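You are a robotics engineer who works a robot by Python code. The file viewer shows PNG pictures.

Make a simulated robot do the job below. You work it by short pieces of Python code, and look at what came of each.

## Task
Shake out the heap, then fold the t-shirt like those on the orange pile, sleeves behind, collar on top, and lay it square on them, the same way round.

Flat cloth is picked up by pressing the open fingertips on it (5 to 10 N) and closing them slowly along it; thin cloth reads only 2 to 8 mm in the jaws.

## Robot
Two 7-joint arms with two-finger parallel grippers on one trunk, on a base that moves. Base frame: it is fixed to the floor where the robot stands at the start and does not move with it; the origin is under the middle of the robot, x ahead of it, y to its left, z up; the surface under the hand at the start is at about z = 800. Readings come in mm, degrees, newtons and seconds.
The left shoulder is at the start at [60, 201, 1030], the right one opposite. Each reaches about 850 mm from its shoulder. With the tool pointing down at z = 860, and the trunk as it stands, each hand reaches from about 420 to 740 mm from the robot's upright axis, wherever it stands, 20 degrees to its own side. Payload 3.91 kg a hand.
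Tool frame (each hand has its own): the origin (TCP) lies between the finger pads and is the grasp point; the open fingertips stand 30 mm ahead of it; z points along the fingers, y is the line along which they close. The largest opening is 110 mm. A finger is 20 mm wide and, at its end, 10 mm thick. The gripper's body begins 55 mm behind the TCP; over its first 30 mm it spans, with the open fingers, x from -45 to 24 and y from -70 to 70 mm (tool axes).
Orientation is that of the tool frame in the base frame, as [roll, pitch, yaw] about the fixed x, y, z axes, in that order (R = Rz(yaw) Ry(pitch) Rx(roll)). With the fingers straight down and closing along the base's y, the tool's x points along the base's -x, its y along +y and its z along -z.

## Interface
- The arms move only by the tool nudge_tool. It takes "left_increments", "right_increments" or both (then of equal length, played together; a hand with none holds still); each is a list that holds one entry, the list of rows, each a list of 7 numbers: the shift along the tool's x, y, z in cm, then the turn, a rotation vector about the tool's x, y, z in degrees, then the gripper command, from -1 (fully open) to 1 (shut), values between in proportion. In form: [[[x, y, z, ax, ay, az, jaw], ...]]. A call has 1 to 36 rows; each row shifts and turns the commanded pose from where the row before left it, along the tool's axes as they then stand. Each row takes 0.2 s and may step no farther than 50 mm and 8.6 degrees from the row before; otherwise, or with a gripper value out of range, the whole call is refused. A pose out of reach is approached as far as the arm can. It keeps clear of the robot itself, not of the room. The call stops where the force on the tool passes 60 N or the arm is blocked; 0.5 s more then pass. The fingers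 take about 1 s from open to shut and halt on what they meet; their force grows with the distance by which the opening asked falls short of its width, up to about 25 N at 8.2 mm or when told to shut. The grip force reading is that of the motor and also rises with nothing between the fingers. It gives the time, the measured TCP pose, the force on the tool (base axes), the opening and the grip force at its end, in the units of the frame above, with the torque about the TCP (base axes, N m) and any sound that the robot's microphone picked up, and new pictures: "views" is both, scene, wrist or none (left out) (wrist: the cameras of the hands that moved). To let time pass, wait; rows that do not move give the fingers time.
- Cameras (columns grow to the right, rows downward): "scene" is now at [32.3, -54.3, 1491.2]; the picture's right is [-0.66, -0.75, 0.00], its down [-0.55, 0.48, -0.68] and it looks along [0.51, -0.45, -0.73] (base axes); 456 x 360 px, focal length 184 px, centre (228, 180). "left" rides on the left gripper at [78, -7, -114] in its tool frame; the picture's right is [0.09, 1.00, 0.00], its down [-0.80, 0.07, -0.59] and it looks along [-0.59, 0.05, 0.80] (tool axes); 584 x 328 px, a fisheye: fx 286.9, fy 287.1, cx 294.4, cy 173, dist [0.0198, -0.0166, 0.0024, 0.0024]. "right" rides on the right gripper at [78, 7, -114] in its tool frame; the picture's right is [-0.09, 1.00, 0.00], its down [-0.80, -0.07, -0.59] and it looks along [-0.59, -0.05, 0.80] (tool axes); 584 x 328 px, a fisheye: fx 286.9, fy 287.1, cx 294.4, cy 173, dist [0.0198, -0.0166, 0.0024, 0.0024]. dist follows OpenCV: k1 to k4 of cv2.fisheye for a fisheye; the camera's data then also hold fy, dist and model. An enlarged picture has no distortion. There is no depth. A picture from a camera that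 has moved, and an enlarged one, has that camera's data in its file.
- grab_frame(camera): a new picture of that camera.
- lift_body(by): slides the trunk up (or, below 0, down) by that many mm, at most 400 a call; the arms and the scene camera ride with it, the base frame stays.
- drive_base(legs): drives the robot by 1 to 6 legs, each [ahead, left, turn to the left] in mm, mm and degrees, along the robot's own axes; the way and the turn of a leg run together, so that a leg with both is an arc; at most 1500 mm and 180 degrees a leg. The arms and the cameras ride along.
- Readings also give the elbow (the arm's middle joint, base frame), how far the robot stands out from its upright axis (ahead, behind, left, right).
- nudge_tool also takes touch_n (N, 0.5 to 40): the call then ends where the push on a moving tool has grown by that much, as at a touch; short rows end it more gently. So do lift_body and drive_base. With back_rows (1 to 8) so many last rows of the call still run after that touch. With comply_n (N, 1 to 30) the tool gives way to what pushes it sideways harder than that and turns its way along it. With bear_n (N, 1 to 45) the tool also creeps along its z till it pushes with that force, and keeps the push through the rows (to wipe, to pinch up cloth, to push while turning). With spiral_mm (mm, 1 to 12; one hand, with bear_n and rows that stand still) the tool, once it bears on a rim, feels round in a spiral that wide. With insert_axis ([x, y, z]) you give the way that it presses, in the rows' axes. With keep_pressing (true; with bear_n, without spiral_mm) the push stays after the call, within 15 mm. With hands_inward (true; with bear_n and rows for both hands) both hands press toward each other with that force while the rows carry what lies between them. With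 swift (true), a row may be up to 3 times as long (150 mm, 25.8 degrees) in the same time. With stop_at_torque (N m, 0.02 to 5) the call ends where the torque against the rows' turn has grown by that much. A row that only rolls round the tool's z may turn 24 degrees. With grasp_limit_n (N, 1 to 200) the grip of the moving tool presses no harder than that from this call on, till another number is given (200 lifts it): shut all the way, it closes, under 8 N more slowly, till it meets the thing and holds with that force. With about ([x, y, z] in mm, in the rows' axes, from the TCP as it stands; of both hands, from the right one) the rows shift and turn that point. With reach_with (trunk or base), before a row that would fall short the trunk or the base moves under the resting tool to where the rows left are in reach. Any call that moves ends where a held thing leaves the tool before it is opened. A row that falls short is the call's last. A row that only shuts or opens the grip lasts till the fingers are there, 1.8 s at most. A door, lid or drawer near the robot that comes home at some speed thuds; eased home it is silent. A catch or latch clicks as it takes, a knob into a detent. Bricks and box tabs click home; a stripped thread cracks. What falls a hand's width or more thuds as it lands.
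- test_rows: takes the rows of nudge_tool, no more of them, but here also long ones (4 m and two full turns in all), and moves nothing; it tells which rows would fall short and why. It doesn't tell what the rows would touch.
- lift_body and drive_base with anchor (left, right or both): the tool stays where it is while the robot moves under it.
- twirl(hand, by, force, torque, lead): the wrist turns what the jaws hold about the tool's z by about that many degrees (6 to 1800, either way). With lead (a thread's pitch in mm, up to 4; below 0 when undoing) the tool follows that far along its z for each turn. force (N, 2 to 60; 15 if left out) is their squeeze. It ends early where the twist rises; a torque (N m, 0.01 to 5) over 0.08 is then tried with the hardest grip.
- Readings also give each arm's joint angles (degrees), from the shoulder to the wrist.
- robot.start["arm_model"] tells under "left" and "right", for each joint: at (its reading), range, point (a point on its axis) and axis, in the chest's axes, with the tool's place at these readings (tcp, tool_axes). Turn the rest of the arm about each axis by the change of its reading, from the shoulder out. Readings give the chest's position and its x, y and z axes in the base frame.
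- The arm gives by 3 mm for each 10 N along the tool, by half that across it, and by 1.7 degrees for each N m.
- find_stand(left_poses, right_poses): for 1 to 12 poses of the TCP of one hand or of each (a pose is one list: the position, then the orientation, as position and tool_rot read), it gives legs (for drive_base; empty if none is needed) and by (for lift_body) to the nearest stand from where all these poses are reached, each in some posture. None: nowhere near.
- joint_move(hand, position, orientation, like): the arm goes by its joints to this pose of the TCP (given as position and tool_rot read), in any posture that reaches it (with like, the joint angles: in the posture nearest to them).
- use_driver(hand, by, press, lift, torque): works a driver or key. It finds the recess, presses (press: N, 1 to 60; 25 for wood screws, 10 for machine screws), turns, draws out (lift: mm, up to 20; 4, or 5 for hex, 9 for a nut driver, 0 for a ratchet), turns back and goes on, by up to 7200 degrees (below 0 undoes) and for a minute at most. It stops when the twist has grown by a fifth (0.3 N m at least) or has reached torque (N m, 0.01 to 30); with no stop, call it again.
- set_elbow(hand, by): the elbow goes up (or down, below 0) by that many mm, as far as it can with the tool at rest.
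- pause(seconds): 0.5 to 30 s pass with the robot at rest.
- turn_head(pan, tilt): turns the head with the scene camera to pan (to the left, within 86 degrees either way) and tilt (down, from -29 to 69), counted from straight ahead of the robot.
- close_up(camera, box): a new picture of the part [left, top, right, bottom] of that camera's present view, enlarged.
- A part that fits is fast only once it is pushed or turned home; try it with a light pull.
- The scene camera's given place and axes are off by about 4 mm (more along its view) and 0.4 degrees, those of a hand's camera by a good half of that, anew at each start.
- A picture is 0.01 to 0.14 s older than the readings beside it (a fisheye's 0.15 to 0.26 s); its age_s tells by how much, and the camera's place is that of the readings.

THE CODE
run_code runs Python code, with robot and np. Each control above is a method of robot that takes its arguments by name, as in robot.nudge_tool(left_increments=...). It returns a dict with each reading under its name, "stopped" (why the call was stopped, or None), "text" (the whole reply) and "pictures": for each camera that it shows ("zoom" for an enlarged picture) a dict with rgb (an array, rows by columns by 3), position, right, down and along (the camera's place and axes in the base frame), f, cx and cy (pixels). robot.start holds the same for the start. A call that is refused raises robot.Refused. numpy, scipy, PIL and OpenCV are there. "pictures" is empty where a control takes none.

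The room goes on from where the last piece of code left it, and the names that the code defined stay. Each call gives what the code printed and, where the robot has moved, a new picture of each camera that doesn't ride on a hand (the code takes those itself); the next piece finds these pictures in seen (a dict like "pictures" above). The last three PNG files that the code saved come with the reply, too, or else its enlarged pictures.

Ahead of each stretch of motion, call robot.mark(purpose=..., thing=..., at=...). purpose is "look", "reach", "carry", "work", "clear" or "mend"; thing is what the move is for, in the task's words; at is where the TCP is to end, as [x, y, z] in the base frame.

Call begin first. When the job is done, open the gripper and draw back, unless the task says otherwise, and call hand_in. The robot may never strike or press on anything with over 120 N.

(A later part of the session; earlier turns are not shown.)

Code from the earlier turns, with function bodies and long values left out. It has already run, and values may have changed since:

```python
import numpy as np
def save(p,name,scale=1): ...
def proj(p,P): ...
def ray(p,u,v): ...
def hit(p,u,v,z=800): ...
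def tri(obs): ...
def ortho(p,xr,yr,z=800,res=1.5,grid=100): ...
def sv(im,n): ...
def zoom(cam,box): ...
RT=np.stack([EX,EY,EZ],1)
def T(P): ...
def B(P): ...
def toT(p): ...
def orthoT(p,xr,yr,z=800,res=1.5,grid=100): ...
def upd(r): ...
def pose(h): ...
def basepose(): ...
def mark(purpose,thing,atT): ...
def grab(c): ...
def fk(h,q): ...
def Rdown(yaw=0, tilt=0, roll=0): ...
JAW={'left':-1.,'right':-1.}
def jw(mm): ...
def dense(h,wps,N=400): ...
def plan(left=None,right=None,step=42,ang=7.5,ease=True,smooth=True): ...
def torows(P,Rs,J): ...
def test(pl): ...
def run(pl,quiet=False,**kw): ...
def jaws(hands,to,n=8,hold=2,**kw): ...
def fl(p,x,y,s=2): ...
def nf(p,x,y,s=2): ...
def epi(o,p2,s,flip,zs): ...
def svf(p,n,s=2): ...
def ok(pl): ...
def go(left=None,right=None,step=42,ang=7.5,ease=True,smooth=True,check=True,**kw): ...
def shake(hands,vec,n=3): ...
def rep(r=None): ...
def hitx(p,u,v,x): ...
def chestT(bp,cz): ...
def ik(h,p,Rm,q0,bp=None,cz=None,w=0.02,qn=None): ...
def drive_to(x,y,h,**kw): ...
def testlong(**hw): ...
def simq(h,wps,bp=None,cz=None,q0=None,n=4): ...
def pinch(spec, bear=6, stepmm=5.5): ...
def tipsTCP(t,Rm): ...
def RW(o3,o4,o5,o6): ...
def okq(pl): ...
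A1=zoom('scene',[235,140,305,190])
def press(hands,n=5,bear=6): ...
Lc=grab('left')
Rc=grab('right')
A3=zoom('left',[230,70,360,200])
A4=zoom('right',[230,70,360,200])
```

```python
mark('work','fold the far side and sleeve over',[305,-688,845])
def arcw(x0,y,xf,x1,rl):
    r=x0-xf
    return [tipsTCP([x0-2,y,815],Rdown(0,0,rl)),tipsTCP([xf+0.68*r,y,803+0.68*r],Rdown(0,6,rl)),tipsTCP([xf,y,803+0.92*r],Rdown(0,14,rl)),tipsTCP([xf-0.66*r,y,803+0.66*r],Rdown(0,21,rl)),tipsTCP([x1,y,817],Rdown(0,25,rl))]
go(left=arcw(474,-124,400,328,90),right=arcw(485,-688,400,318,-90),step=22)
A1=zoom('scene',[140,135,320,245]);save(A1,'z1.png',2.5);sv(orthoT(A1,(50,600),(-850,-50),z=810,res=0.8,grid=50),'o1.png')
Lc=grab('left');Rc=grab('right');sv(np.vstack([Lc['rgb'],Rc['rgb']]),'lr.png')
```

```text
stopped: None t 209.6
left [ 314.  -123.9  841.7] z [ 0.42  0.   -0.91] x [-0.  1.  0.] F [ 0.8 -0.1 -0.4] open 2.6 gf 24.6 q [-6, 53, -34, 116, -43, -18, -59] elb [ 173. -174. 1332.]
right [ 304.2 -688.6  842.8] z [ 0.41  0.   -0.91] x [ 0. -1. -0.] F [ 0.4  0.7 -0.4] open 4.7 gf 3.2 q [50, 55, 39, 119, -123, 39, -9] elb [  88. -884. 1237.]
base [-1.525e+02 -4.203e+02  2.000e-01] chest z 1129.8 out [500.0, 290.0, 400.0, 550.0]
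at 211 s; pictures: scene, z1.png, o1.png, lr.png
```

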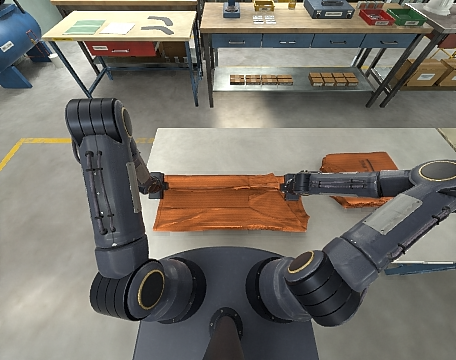

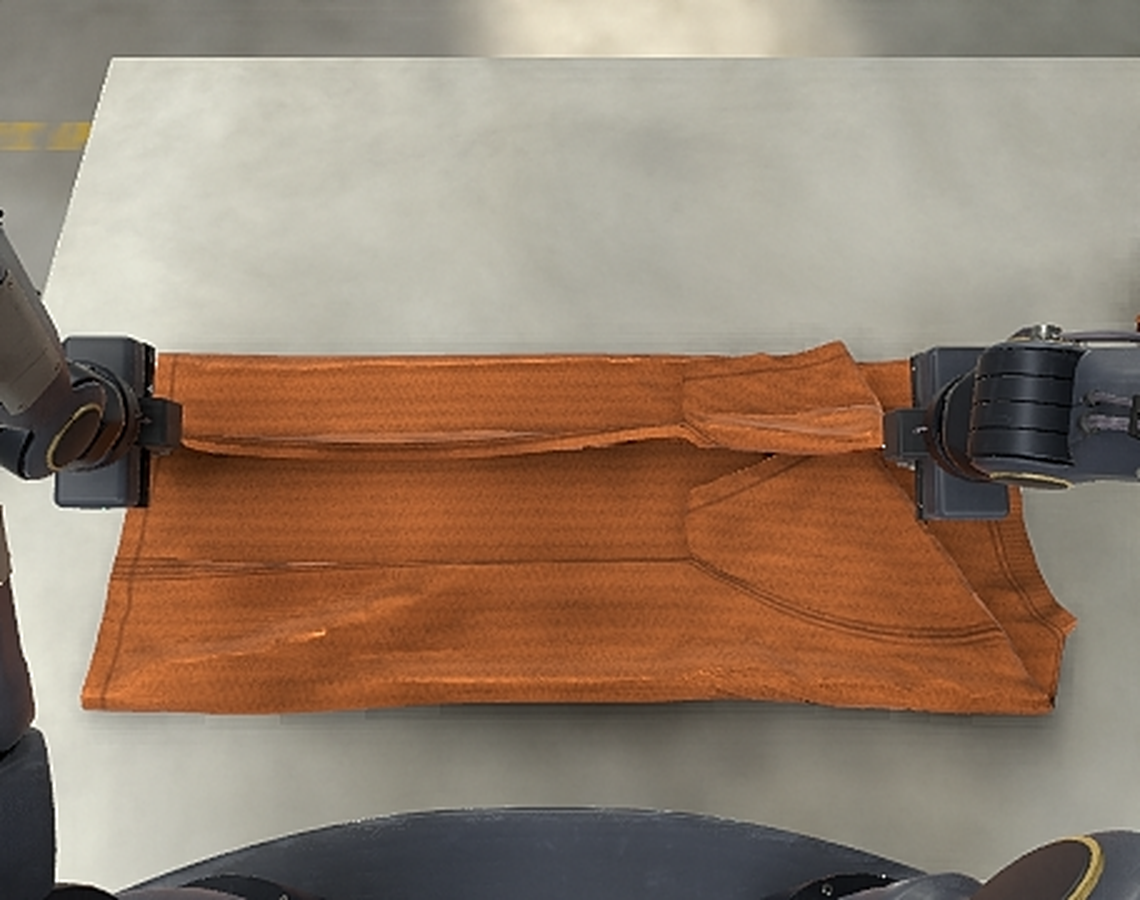

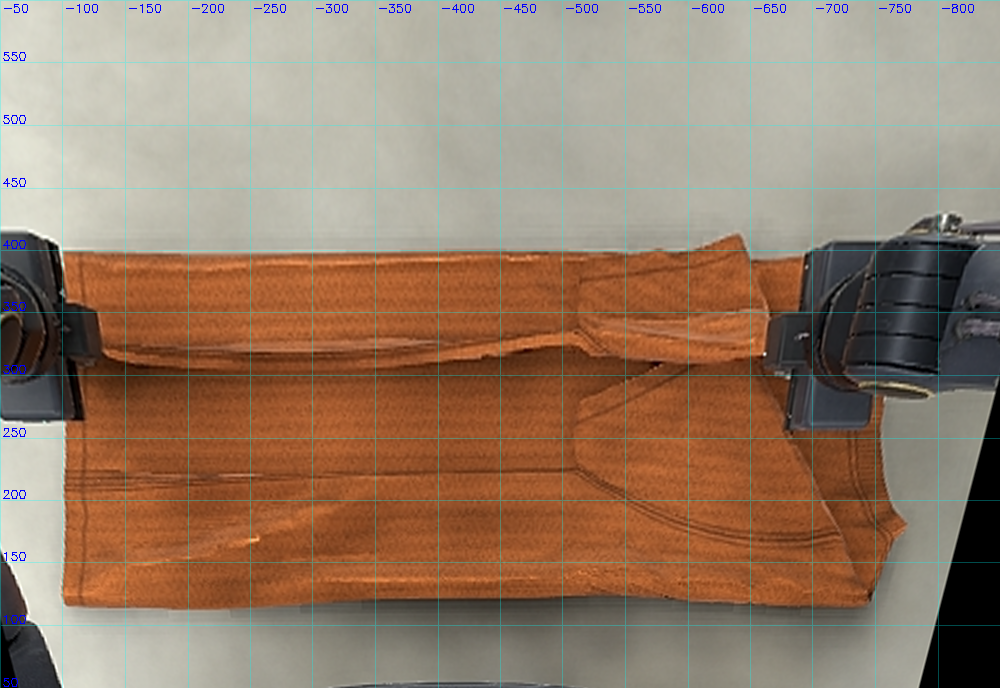

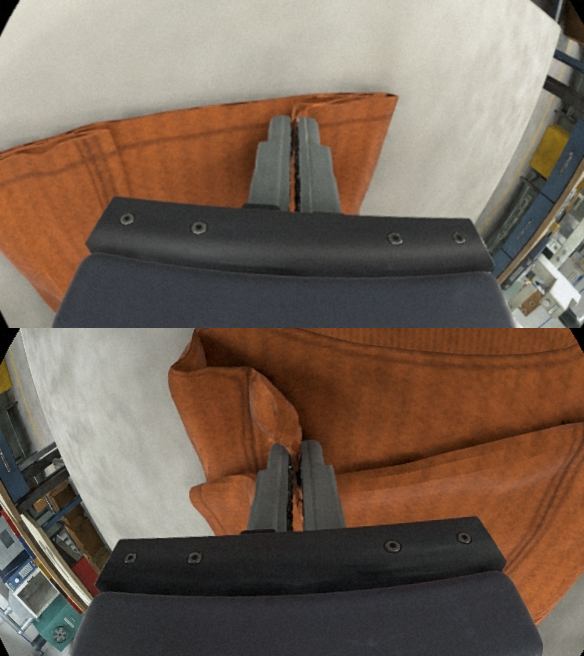

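```python
mark('clear','t-shirt far side',[380,-660,920])
jaws(['left','right'],jw(20),n=1,hold=1)
pL,RL=pose('left');pR,RR=pose('right')
go(left=[(pL+[-14,0,28],RL,jw(30)),([290,-130,960],Rdown(0,8,90),jw(36))],right=[(pR+[-14,0,34],RR,jw(30)),([360,-655,935],Rdown(0,0,-90),jw(36))],step=28)
A1=zoom('scene',[140,135,320,245]);sv(orthoT(A1,(50,600),(-850,-50),z=810,res=0.8,grid=50),'o1.png')
A2=zoom('scene',[240,160,315,215]);save(A2,'z1.png',2.5)
Rc=grab('right');save(Rc,'r.png',2)
```

```text
stopped: None t 212.3
left [ 313.6 -123.3  840.6] z [ 0.42  0.   -0.91] x [-0.  1.  0.] F [ 0.4 -0.3 -0.5] open 19.5 gf 0.0 q [-6, 53, -34, 115, -43, -18, -59] elb [ 174. -174. 1331.]
right [ 304.7 -689.2  843.2] z [ 0.42  0.   -0.91] x [ 0. -1. -0.] F [ 0.4  0.2 -0.2] open 19.5 gf 0.1 q [50, 56, 39, 119, -124, 39, -9] elb [  88. -885. 1237.]
base [-1.525e+02 -4.203e+02  2.000e-01] chest z 1129.8 out [500.0, 290.0, 400.0, 550.0]
stopped: None t 214.3
left [ 288.7 -129.2  959.8] z [ 0.14 -0.01 -0.99] x [ 0.01  1.   -0.01] F [-0.1  0.2 -0.6] open 34.6 gf 0.0 q [18, 28, 8, 112, -39, 34, -71] elb [  56.  -69. 1395.]
right [ 360.  -654.5  934.6] z [-0.  0. -1.] x [ 0. -1. -0.] F [-0.2  0.2 -0.2] open 36.1 gf 0.1 q [33, 52, 44, 92, -63, 65, -53] elb [ 133. -826. 1273.]
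base [-1.525e+02 -4.203e+02  2.000e-01] chest z 1129.4 out [570.0, 290.0, 420.0, 490.0]
at 214 s; pictures: scene, o1.png, z1.png, r.png
```

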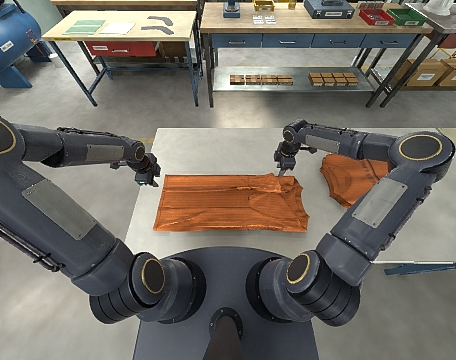

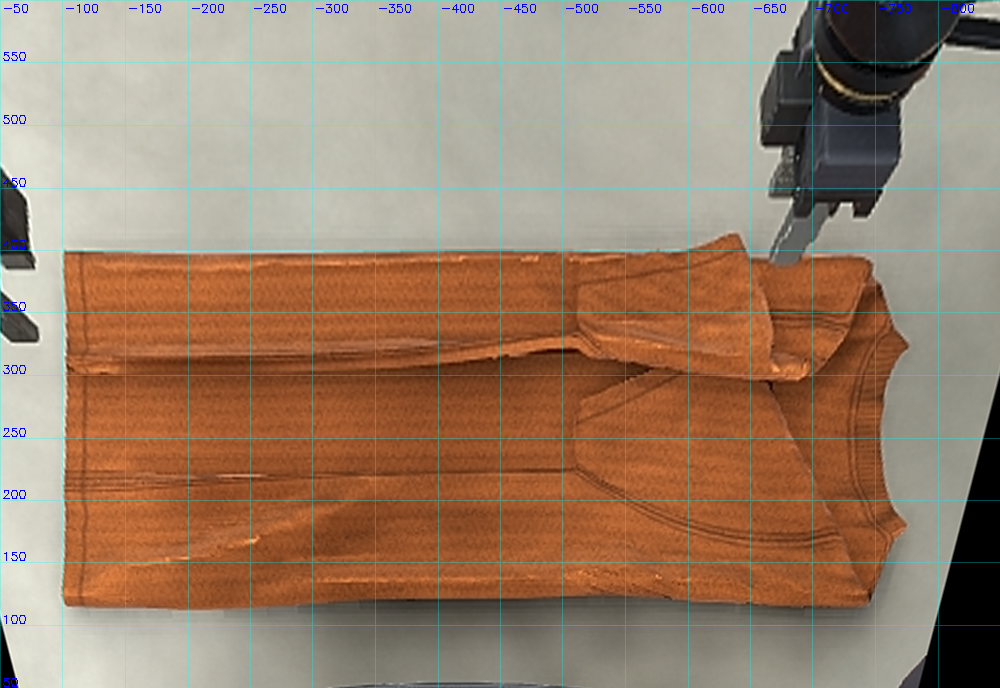

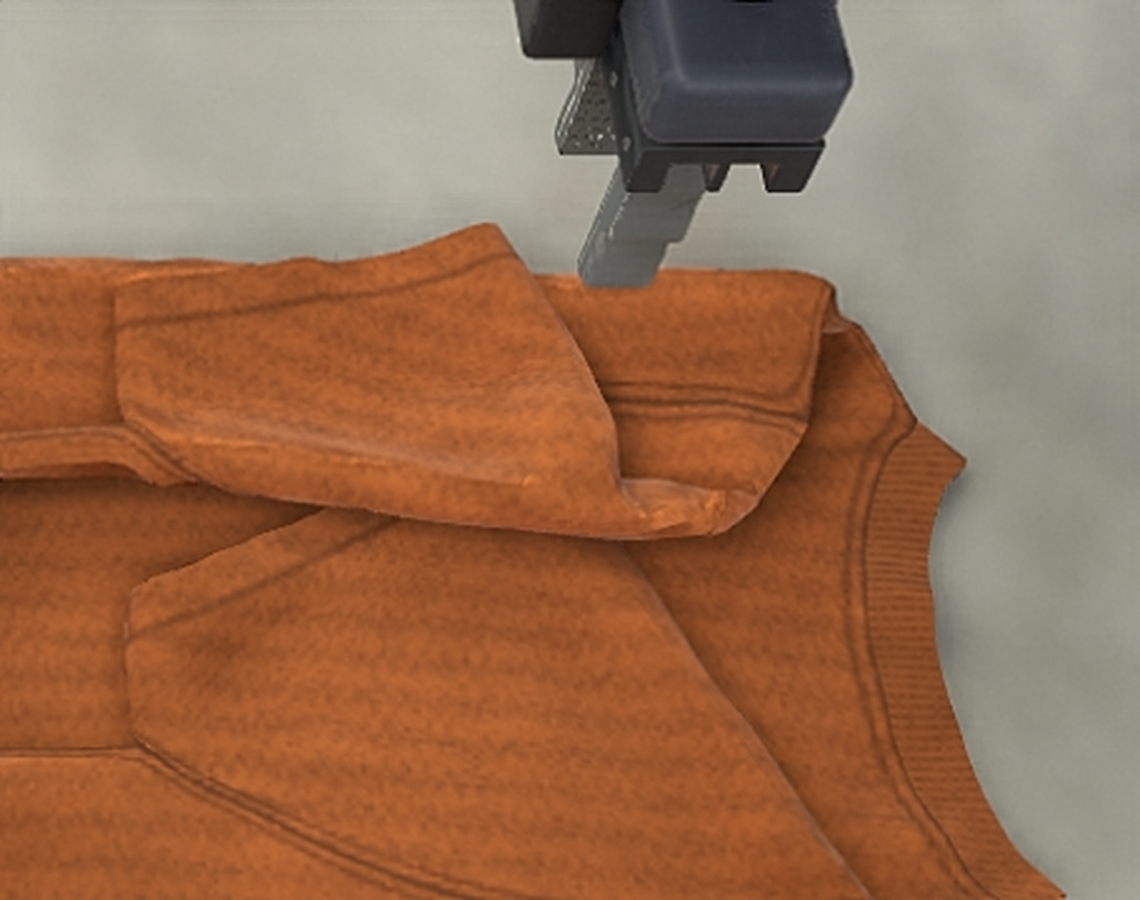

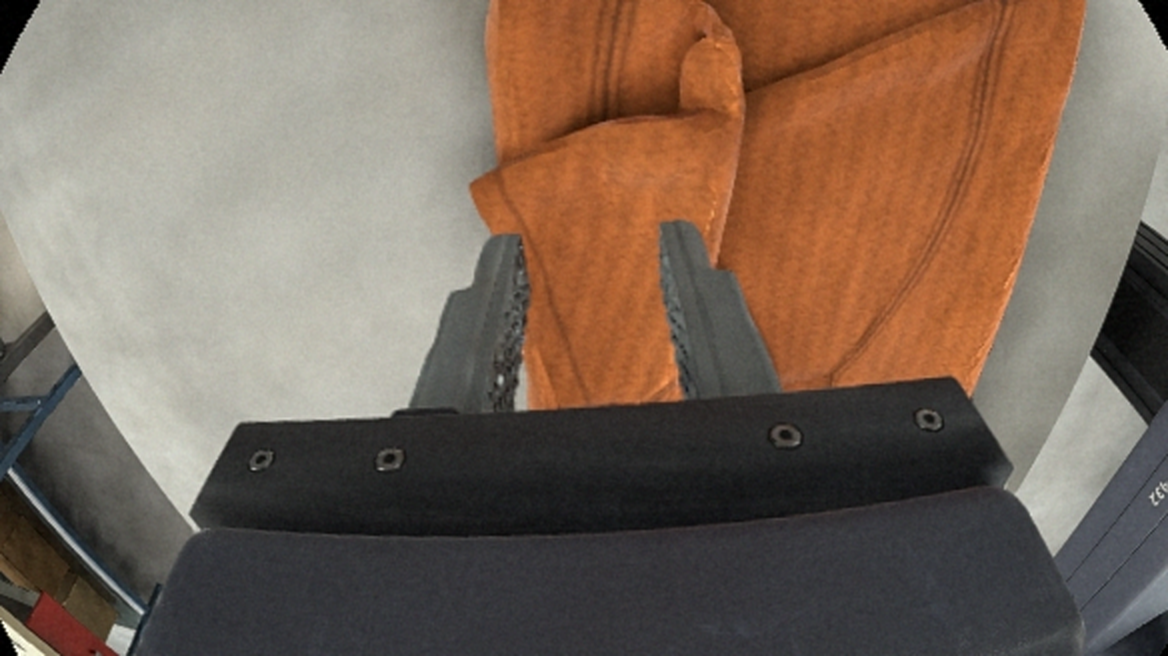

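```python
def sbias(p,d=(-7,12,0)):
    q=dict(p);q['position']=p['position']-RT@np.array(d,float);return q
for nm,a,b in[('corner',(472,187),(492,224)),('edge mid',(605,120),(615,425)),('apex',(740,105),(625,535))]:
    X,e=tri([nf(Rc,*a),nf(sbias(A2),*b,2.5)]);print(nm,T(X).round(),e)
sv(orthoT(Rc,(250,450),(-760,-540),z=815,res=0.25,grid=20),'o1.png')
```

```text
corner [ 412. -650.  818.] [1.6, 1.6]
edge mid [ 347. -677.  810.] [6.4, 6.4]
apex [ 297. -677.  819.] [1.5, 1.5]
at 214 s; pictures: o1.png
```

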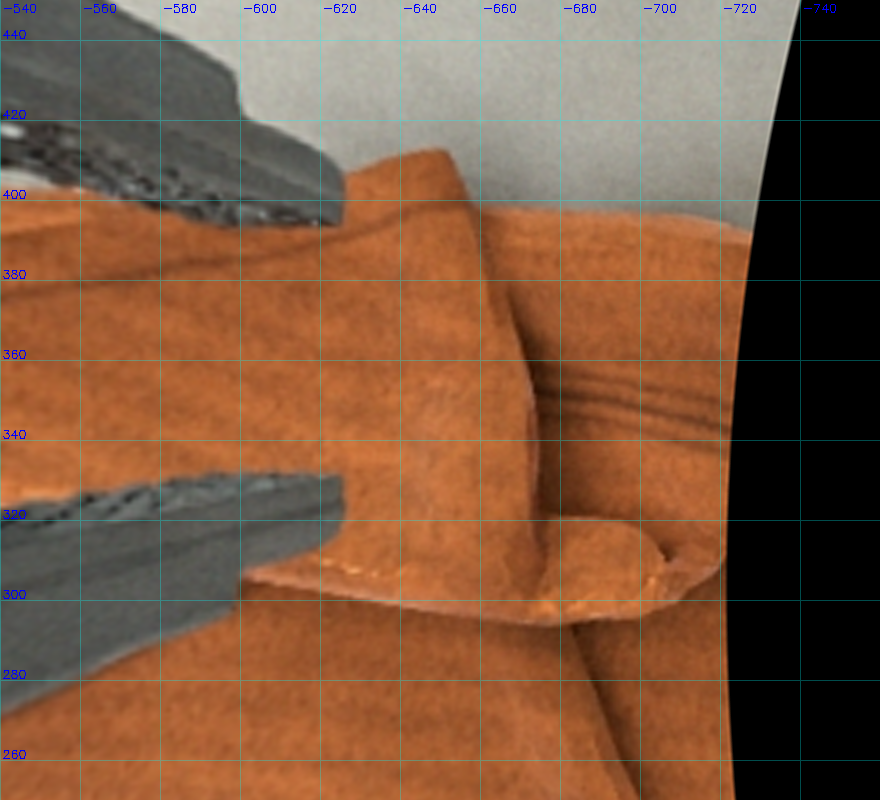

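```python
mark('reach','t-shirt far sleeve cuff',[393,-630,836])
go(right=[([390,-632,885],Rdown(0,0,-10),jw(32)),([393,-630,846],Rdown(0,0,0))],ang=8.2)
press(['right'],n=6,bear=5)
pinch({'right':None},bear=5)
Rc0=grab('right')
mark('work','fold the far sleeve in',[190,-640,845])
go(right=[([385,-632,875],Rdown(0,3,0))],step=15)
Rc=grab('right');sv(np.vstack([Rc0['rgb'],Rc['rgb']]),'lr.png');A2=zoom('scene',[240,160,315,215]);save(A2,'z1.png',2.5)
```

```text
stopped: None t 217.7
left [ 289.1 -129.   959.9] z [ 0.14 -0.01 -0.99] x [ 0.01  1.   -0.01] F [ 0.   0.2 -0.5] open 34.6 gf 0.0 q [18, 28, 8, 112, -39, 34, -71] elb [  56.  -69. 1395.]
right [ 393.  -629.7  846.4] z [ 0. -0. -1.] x [-1. -0. -0.] F [0.  0.3 0.1] open 29.1 gf 0.0 q [21, 62, 26, 82, -59, 53, 35] elb [ 187. -773. 1241.]
base [-1.525e+02 -4.203e+02  2.000e-01] chest z 1130.1 out [600.0, 290.0, 420.0, 440.0]
stopped: None t 219.1
left [ 289.  -128.9  959.9] z [ 0.14 -0.01 -0.99] x [ 0.01  1.   -0.01] F [ 0.1  0.3 -0.6] open 34.6 gf 0.1 q [18, 28, 8, 112, -39, 34, -71] elb [  56.  -69. 1395.]
right [ 393.4 -629.7  838.8] z [ 0.  0. -1.] x [-1. -0. -0.] F [-0.1  0.5  3.2] open 32.0 gf 0.1 q [21, 63, 26, 82, -59, 52, 35] elb [ 190. -772. 1236.]
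base [-1.525e+02 -4.203e+02  2.000e-01] chest z 1130.1 out [600.0, 290.0, 420.0, 440.0]
stopped: None t 226.8
left [ 289.  -128.9  959.9] z [ 0.14 -0.01 -0.99] x [ 0.01  1.   -0.01] F [ 0.1  0.3 -0.5] open 34.6 gf 0.0 q [18, 28, 8, 112, -39, 34, -71] elb [  56.  -69. 1395.]
right [ 393.8 -630.5  837.6] z [-0.  0. -1.] x [-1. -0.  0.] F [ 0.5 -0.   4.9] open 6.5 gf 5.7 q [21, 63, 26, 82, -59, 52, 35] elb [ 190. -772. 1235.]
base [-1.525e+02 -4.203e+02  2.000e-01] chest z 1130.1 out [600.0, 290.0, 420.0, 440.0]
stopped: None t 228.0
left [ 289.1 -129.   960. ] z [ 0.14 -0.01 -0.99] x [ 0.01  1.   -0.01] F [ 0.3  0.1 -0.6] open 34.6 gf 0.0 q [18, 28, 8, 112, -39, 34, -71] elb [  56.  -69. 1395.]
right [ 384.5 -631.4  872.9] z [ 0.05 -0.   -1.  ] x [-1.   -0.   -0.05] F [ 0.1  0.6 -0.2] open 6.0 gf 5.6 q [21, 57, 26, 88, -59, 50, 38] elb [ 172. -777. 1270.]
base [-1.525e+02 -4.203e+02  2.000e-01] chest z 1130.1 out [580.0, 290.0, 420.0, 440.0]
at 228 s; pictures: scene, lr.png, z1.png
```

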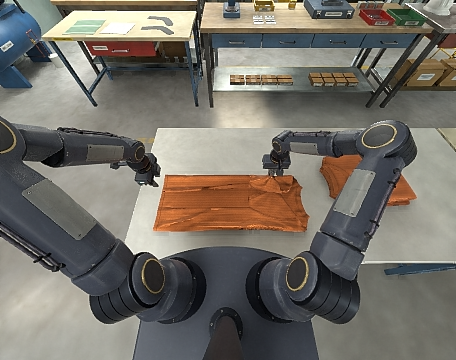

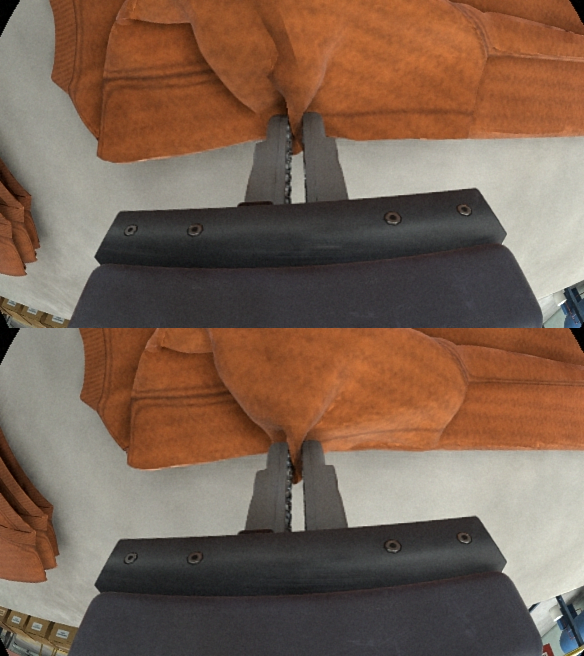

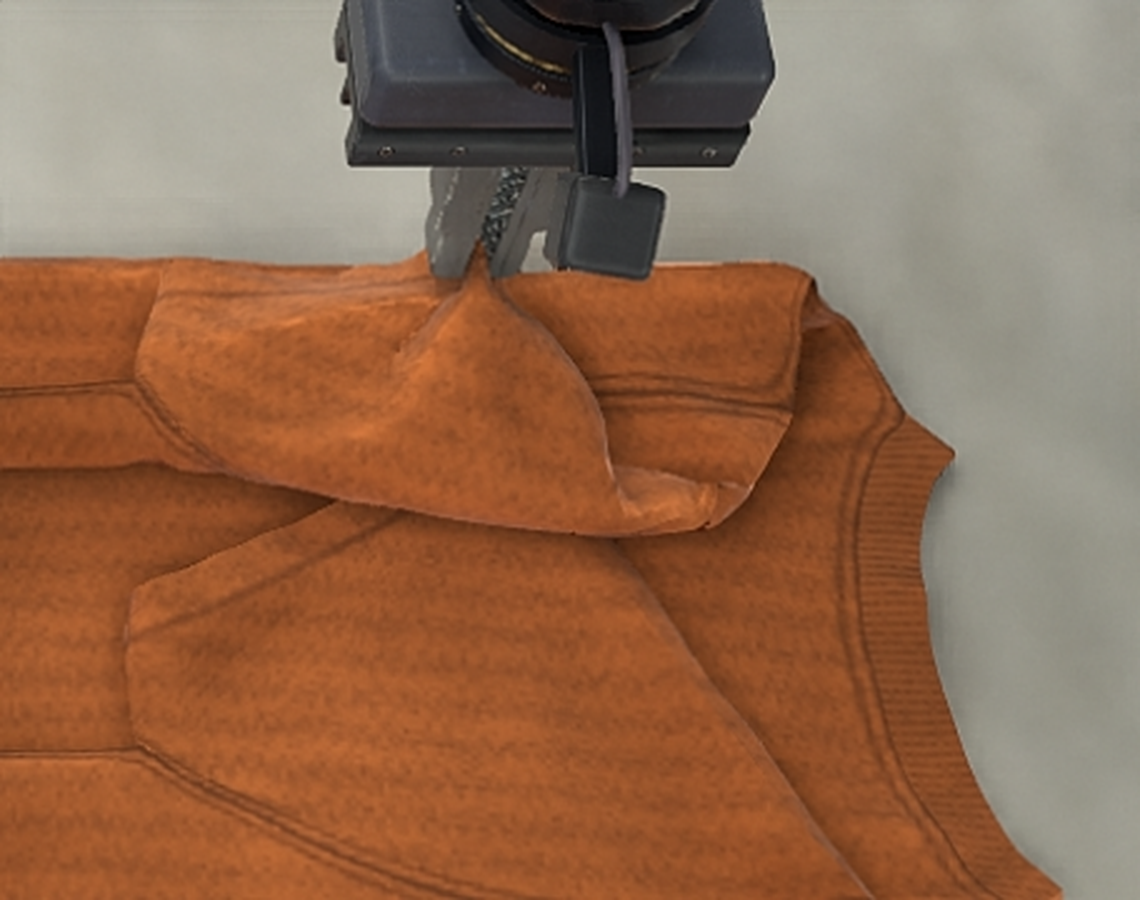

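```python
for tl in(25,18,10,0):
    pl=plan(right=[tipsTCP([352,-634,880],Rdown(0,tl*0.3,0)),tipsTCP([297,-635,895],Rdown(0,tl*0.6,0)),tipsTCP([240,-636,870],Rdown(0,tl*0.85,0)),tipsTCP([203,-636,822],Rdown(0,tl,0))],step=22)
    o=okq(pl);print(tl,o)
    if o[0]: break
r=run(pl)
A2=zoom('scene',[230,160,320,240]);save(A2,'z1.png',2.5);Rc=grab('right');svf(Rc,'r.png')
```

```text
25 (True, 'every row is in reach')
stopped: None t 231.0
left [ 289.1 -129.1  960. ] z [ 0.14 -0.01 -0.99] x [ 0.01  1.   -0.01] F [ 0.1  0.4 -0.4] open 34.6 gf 0.1 q [18, 28, 8, 112, -39, 34, -71] elb [  56.  -69. 1395.]
right [ 190.2 -635.9  849.3] z [ 0.42 -0.   -0.91] x [-0.91 -0.   -0.42] F [1.  0.4 0.7] open 4.7 gf 25.1 q [36, 52, 22, 141, -149, 49, 121] elb [ 124. -835. 1274.]
base [-1.525e+02 -4.203e+02  2.000e-01] chest z 1129.5 out [490.0, 290.0, 420.0, 490.0]
at 231 s; pictures: scene, z1.png, r.png
```

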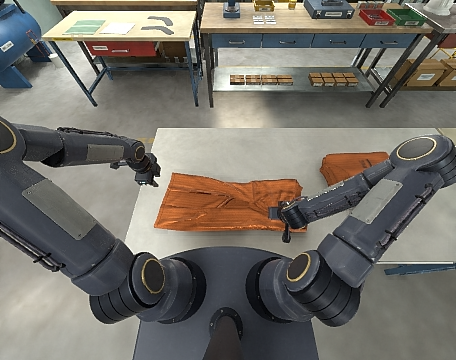

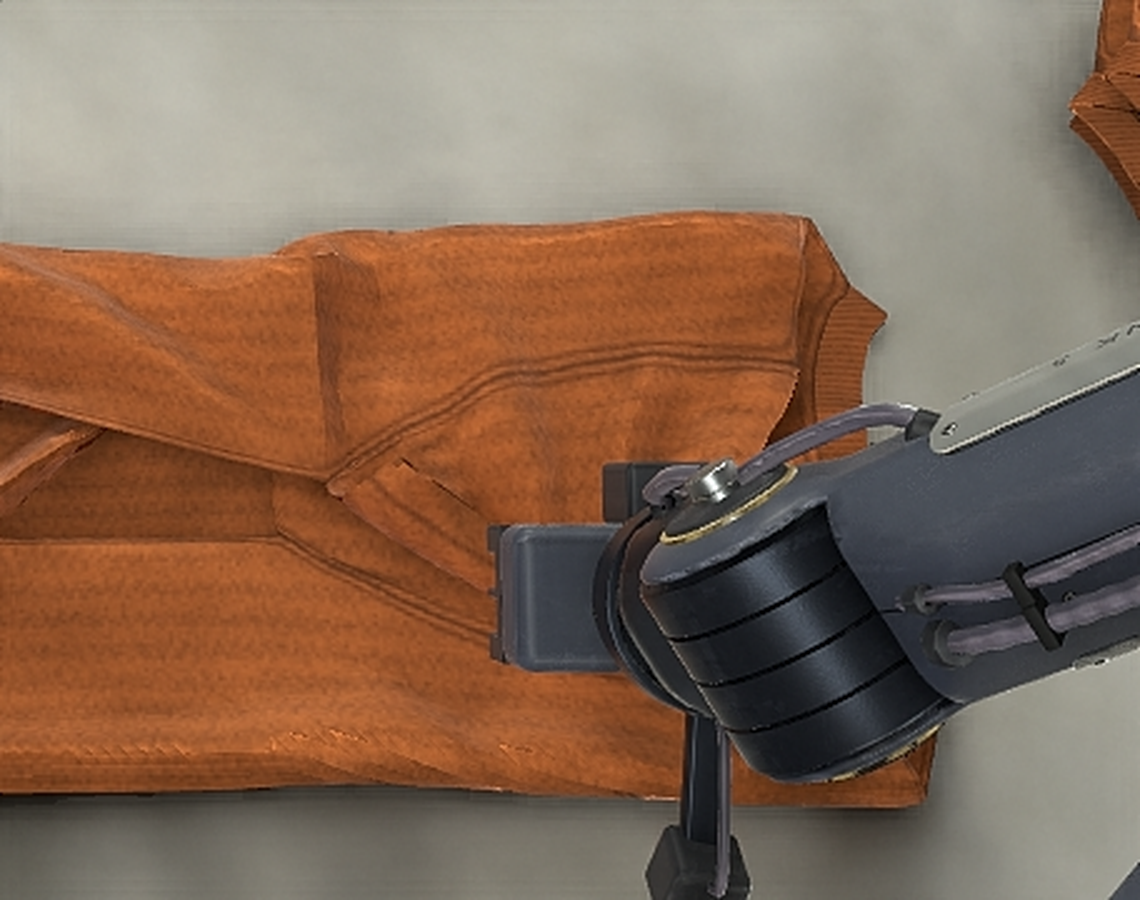

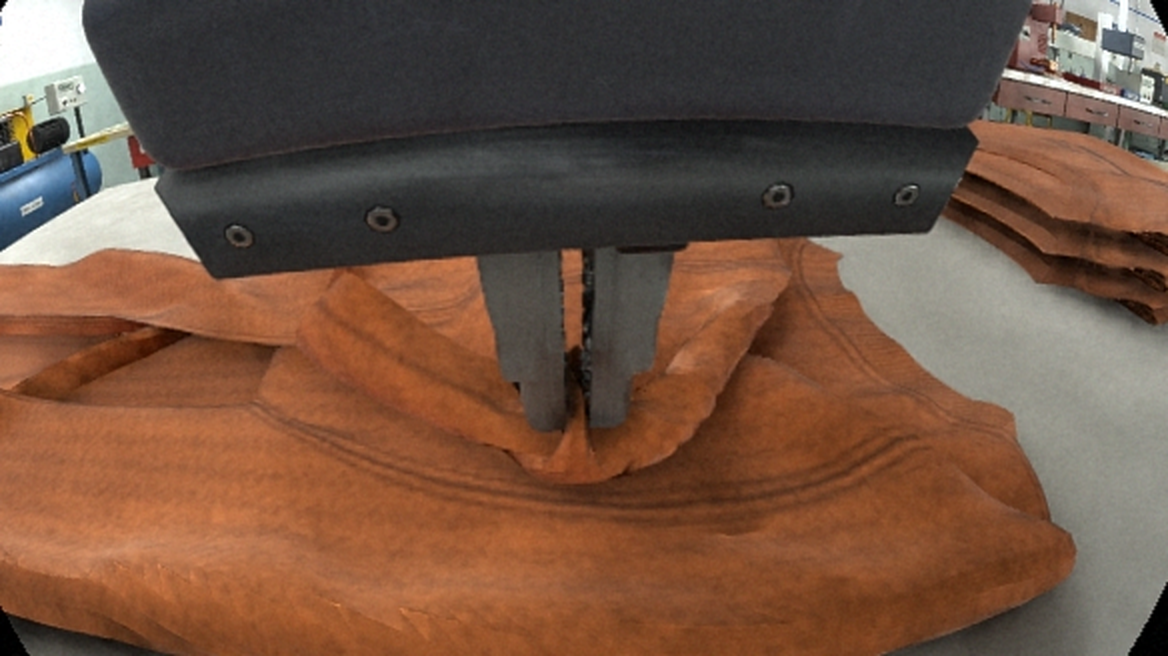

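```python
A1=zoom('scene',[140,135,320,245]);save(A1,'z1.png',2.5);sv(orthoT(sbias(A1),(50,550),(-850,-50),z=810,res=0.7,grid=50),'o1.png')
Lc=grab('left');save(Lc,'l.png',2)
```

```text
at 231 s; pictures: z1.png, o1.png, l.png
```

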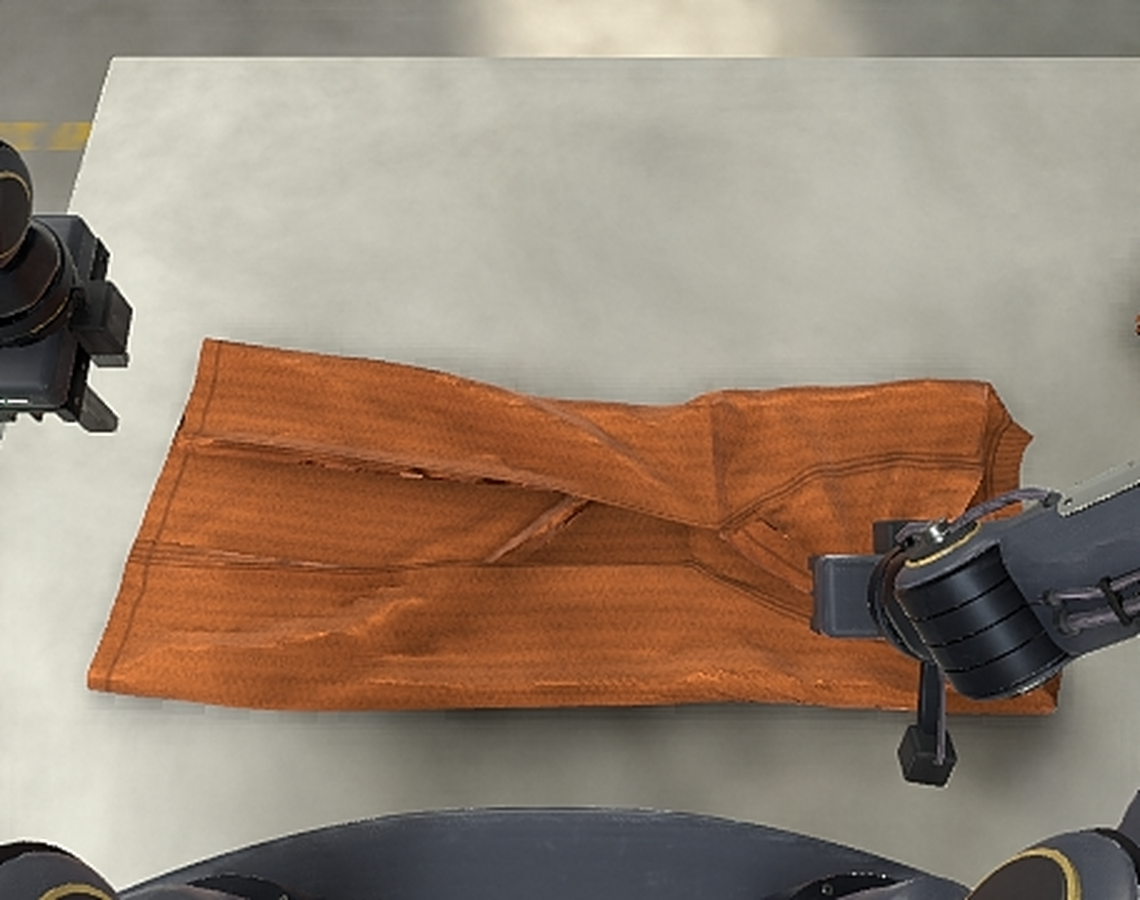

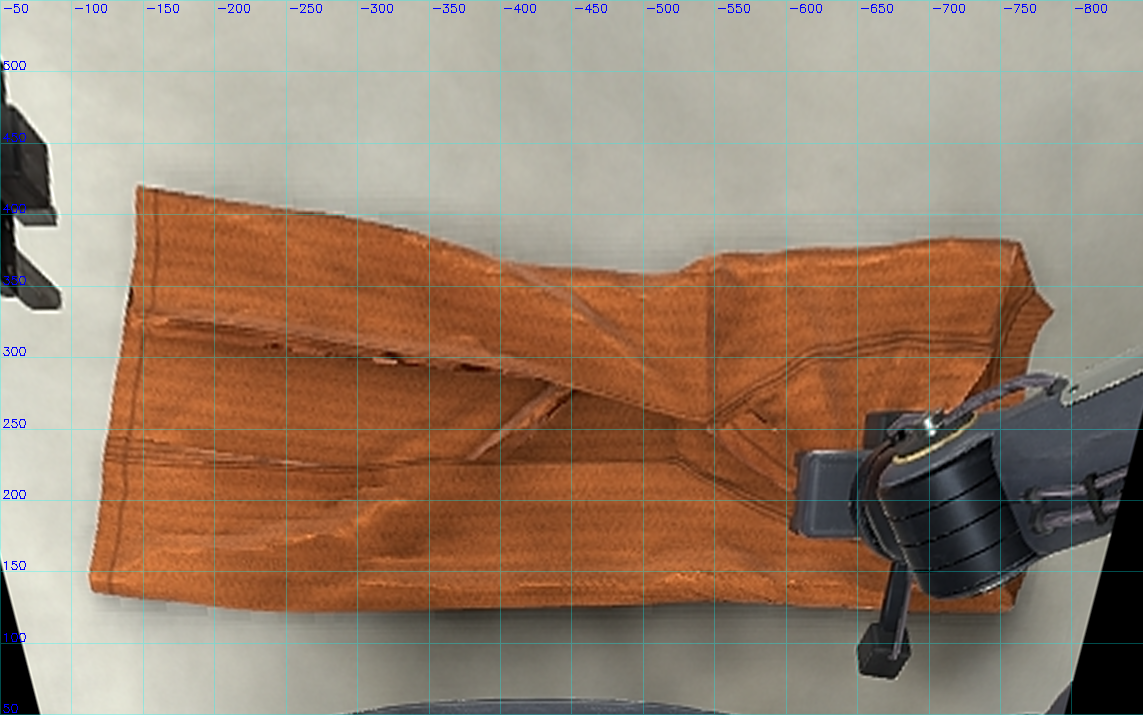

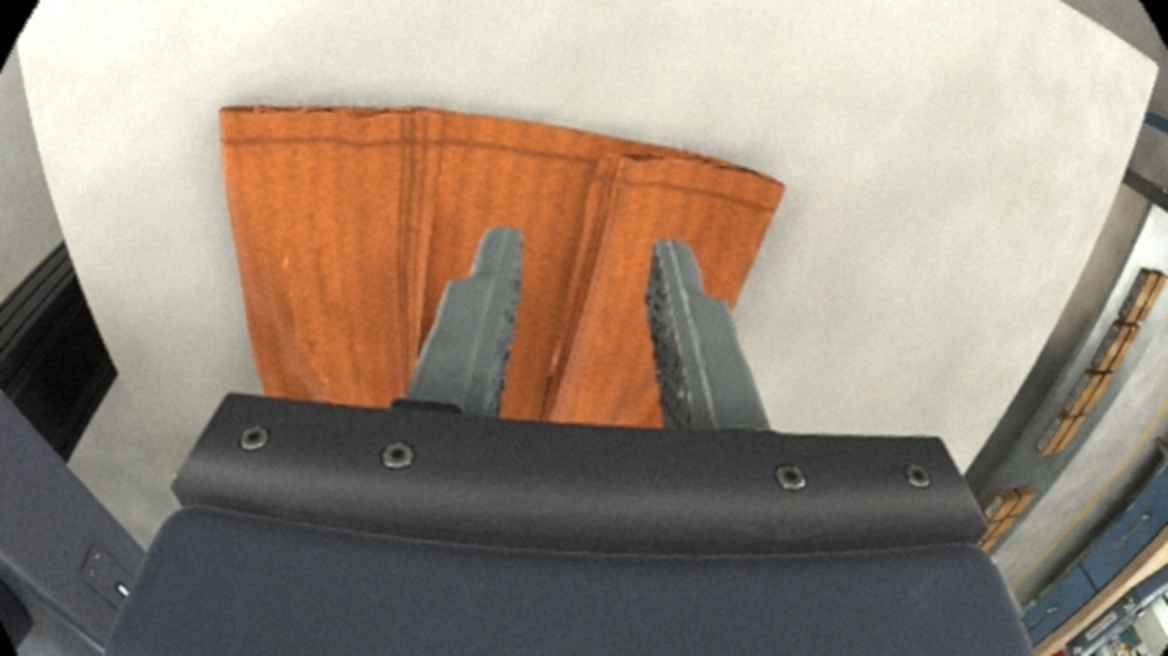

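```python
print(T(hit(Lc,783/2,185/2,806)).round(),T(hit(Lc,221/2,108/2,806)).round(),T(hit(Lc,612/2,155/2,806)).round())
mark('mend','t-shirt far fold (straighten it)',[425,-618,985])
go(left=[([340,-145,930],Rdown(0,4,90),jw(20)),([395,-160,870],Rdown(0,0,90),jw(6)),([398,-163,842],Rdown(0,0,90),1)],
   right=[tipsTCP([270,-622,880],Rdown(0,18,0)),tipsTCP([350,-618,940],Rdown(0,8,0)),tipsTCP([425,-616,958],Rdown(0,0,0))],step=24)
press(['left'],n=4,bear=4)
A1=zoom('scene',[140,135,320,245]);save(A1,'z1.png',2.5);Rc=grab('right');svf(Rc,'r.png')
```

```text
[ 420. -146.  806.] [ 133. -106.  806.] [ 324. -136.  806.]
stopped: None t 234.3
left [ 398.  -162.2  841.9] z [ 0.  0. -1.] x [-0.  1.  0.] F [ 0.   0.3 -0.4] open 0.0 gf 18.5 q [13, 59, 6, 80, -38, 44, -71] elb [ 188.  -95. 1272.]
right [ 425.8 -616.3  986.9] z [-0.  0. -1.] x [-1. -0.  0.] F [-0.1  0.6 -0.3] open 4.7 gf 25.1 q [13, 51, 28, 74, -45, 68, 27] elb [ 164. -748. 1309.]
base [-1.525e+02 -4.203e+02  2.000e-01] chest z 1130.0 out [630.0, 290.0, 390.0, 410.0]
stopped: None t 235.6
left [ 398.1 -162.3  835.8] z [ 0.  0. -1.] x [-0.  1.  0.] F [0.3 0.5 1. ] open 0.0 gf 17.7 q [13, 60, 6, 80, -38, 44, -71] elb [ 190.  -96. 1268.]
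right [ 425.6 -616.3  986.8] z [-0.  0. -1.] x [-1. -0.  0.] F [-0.1  0.4 -0.1] open 4.7 gf 25.3 q [13, 51, 28, 74, -45, 68, 27] elb [ 164. -748. 1309.]
base [-1.525e+02 -4.203e+02  2.000e-01] chest z 1130.1 out [630.0, 290.0, 390.0, 410.0]
at 236 s; pictures: scene, z1.png, r.png
```

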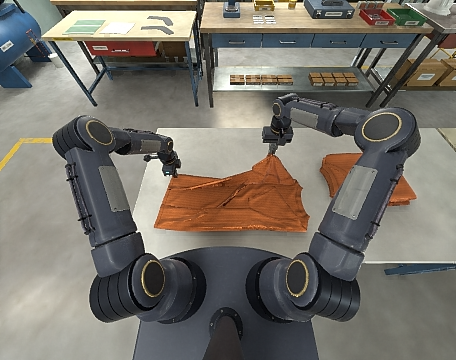

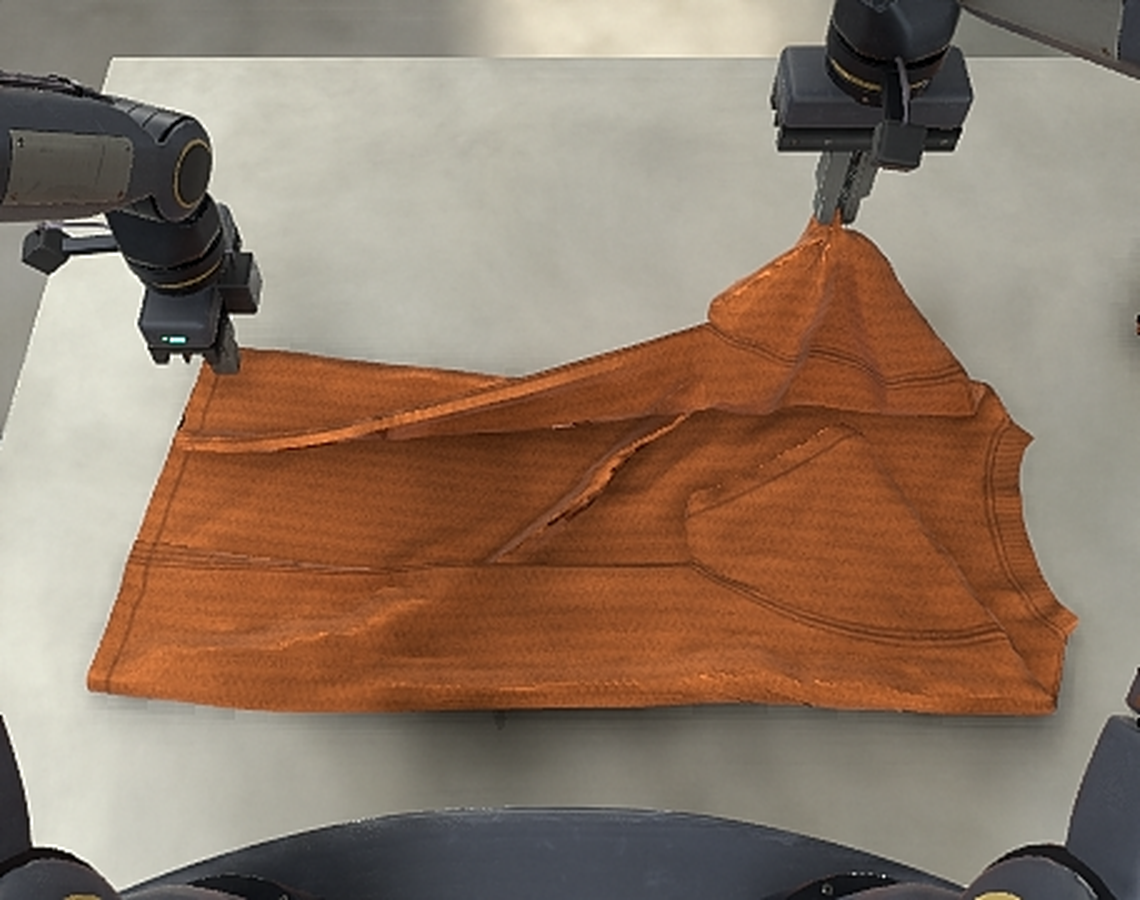

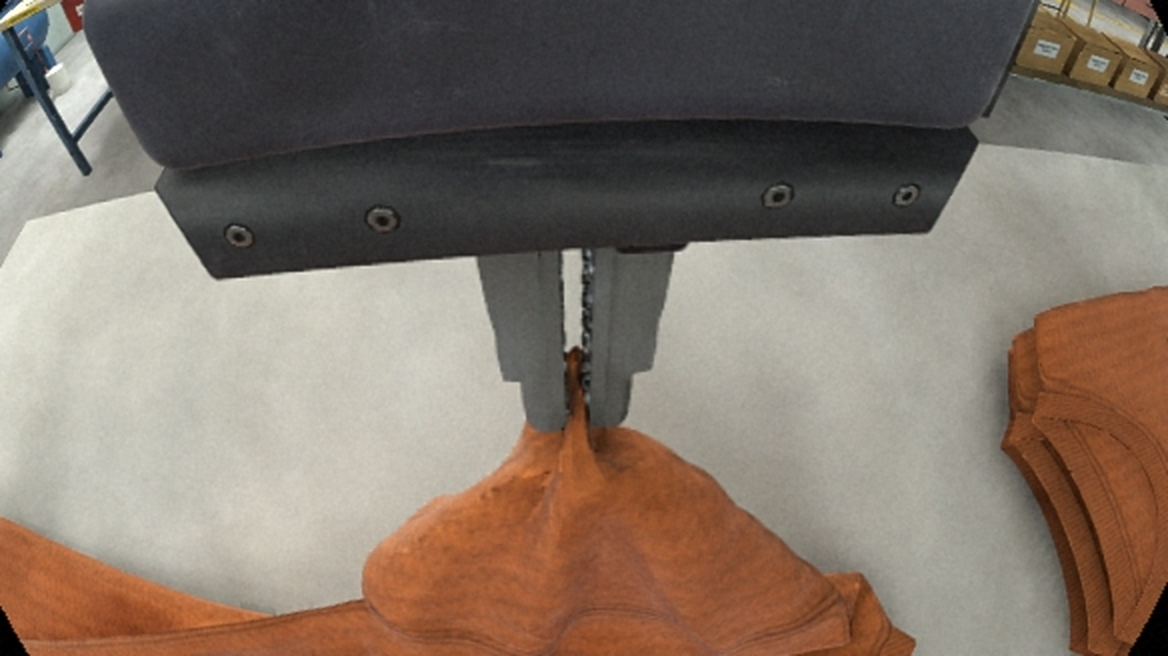

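```python
def wipe(h,vec,n,bear=4,pre=2,**kw):
    p,Rm=pose(h);d=Rm.T@np.array(vec,float)/10/n;j=JAW[h]
    r=upd(robot.nudge_tool(bear_n=bear,**{h+'_increments':[[[0,0,0,0,0,0,j]]*pre+[[*map(float,d),0,0,0,j]]*n]},**kw));rep(r);return r
wipe('left',[-13,38,0],5,bear=4,pre=3,keep_pressing=True)
go(right=[tipsTCP([490,-612,945],Rdown(0,0,0)),tipsTCP([548,-610,900],Rdown(0,8,0))],step=20)
A1=zoom('scene',[140,135,320,245]);save(A1,'z1.png',2.5);sv(orthoT(sbias(A1),(50,550),(-850,-50),z=806,res=0.7,grid=50),'o1.png')
```

```text
stopped: None t 237.6
left [ 385.7 -126.   834.8] z [ 0.  0. -1.] x [-0.  1.  0.] F [ 0.7 -1.5  4. ] open 0.0 gf 18.1 q [17, 58, 6, 82, -38, 42, -75] elb [ 178.  -73. 1271.]
right [ 425.6 -616.4  987. ] z [-0.  0. -1.] x [-1. -0.  0.] F [-0.1  0.5 -0.3] open 4.7 gf 25.4 q [13, 51, 28, 74, -45, 68, 27] elb [ 164. -748. 1309.]
base [-1.525e+02 -4.203e+02  2.000e-01] chest z 1130.0 out [630.0, 290.0, 410.0, 410.0]
stopped: None t 240.0
left [ 385.7 -125.6  834.9] z [ 0.  0. -1.] x [-0.  1.  0.] F [ 0.5 -1.6  4. ] open 0.0 gf 18.3 q [17, 57, 6, 82, -38, 42, -75] elb [ 177.  -73. 1271.]
right [ 544.  -610.9  929.6] z [ 0.14 -0.   -0.99] x [-0.99  0.   -0.14] F [-0.2  0.8  0. ] open 4.7 gf 25.4 q [8, 71, 26, 43, -49, 67, 18] elb [ 225. -698. 1217.]
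base [-1.525e+02 -4.203e+02  2.000e-01] chest z 1129.2 out [730.0, 290.0, 410.0, 360.0]
at 240 s; pictures: scene, z1.png, o1.png
```

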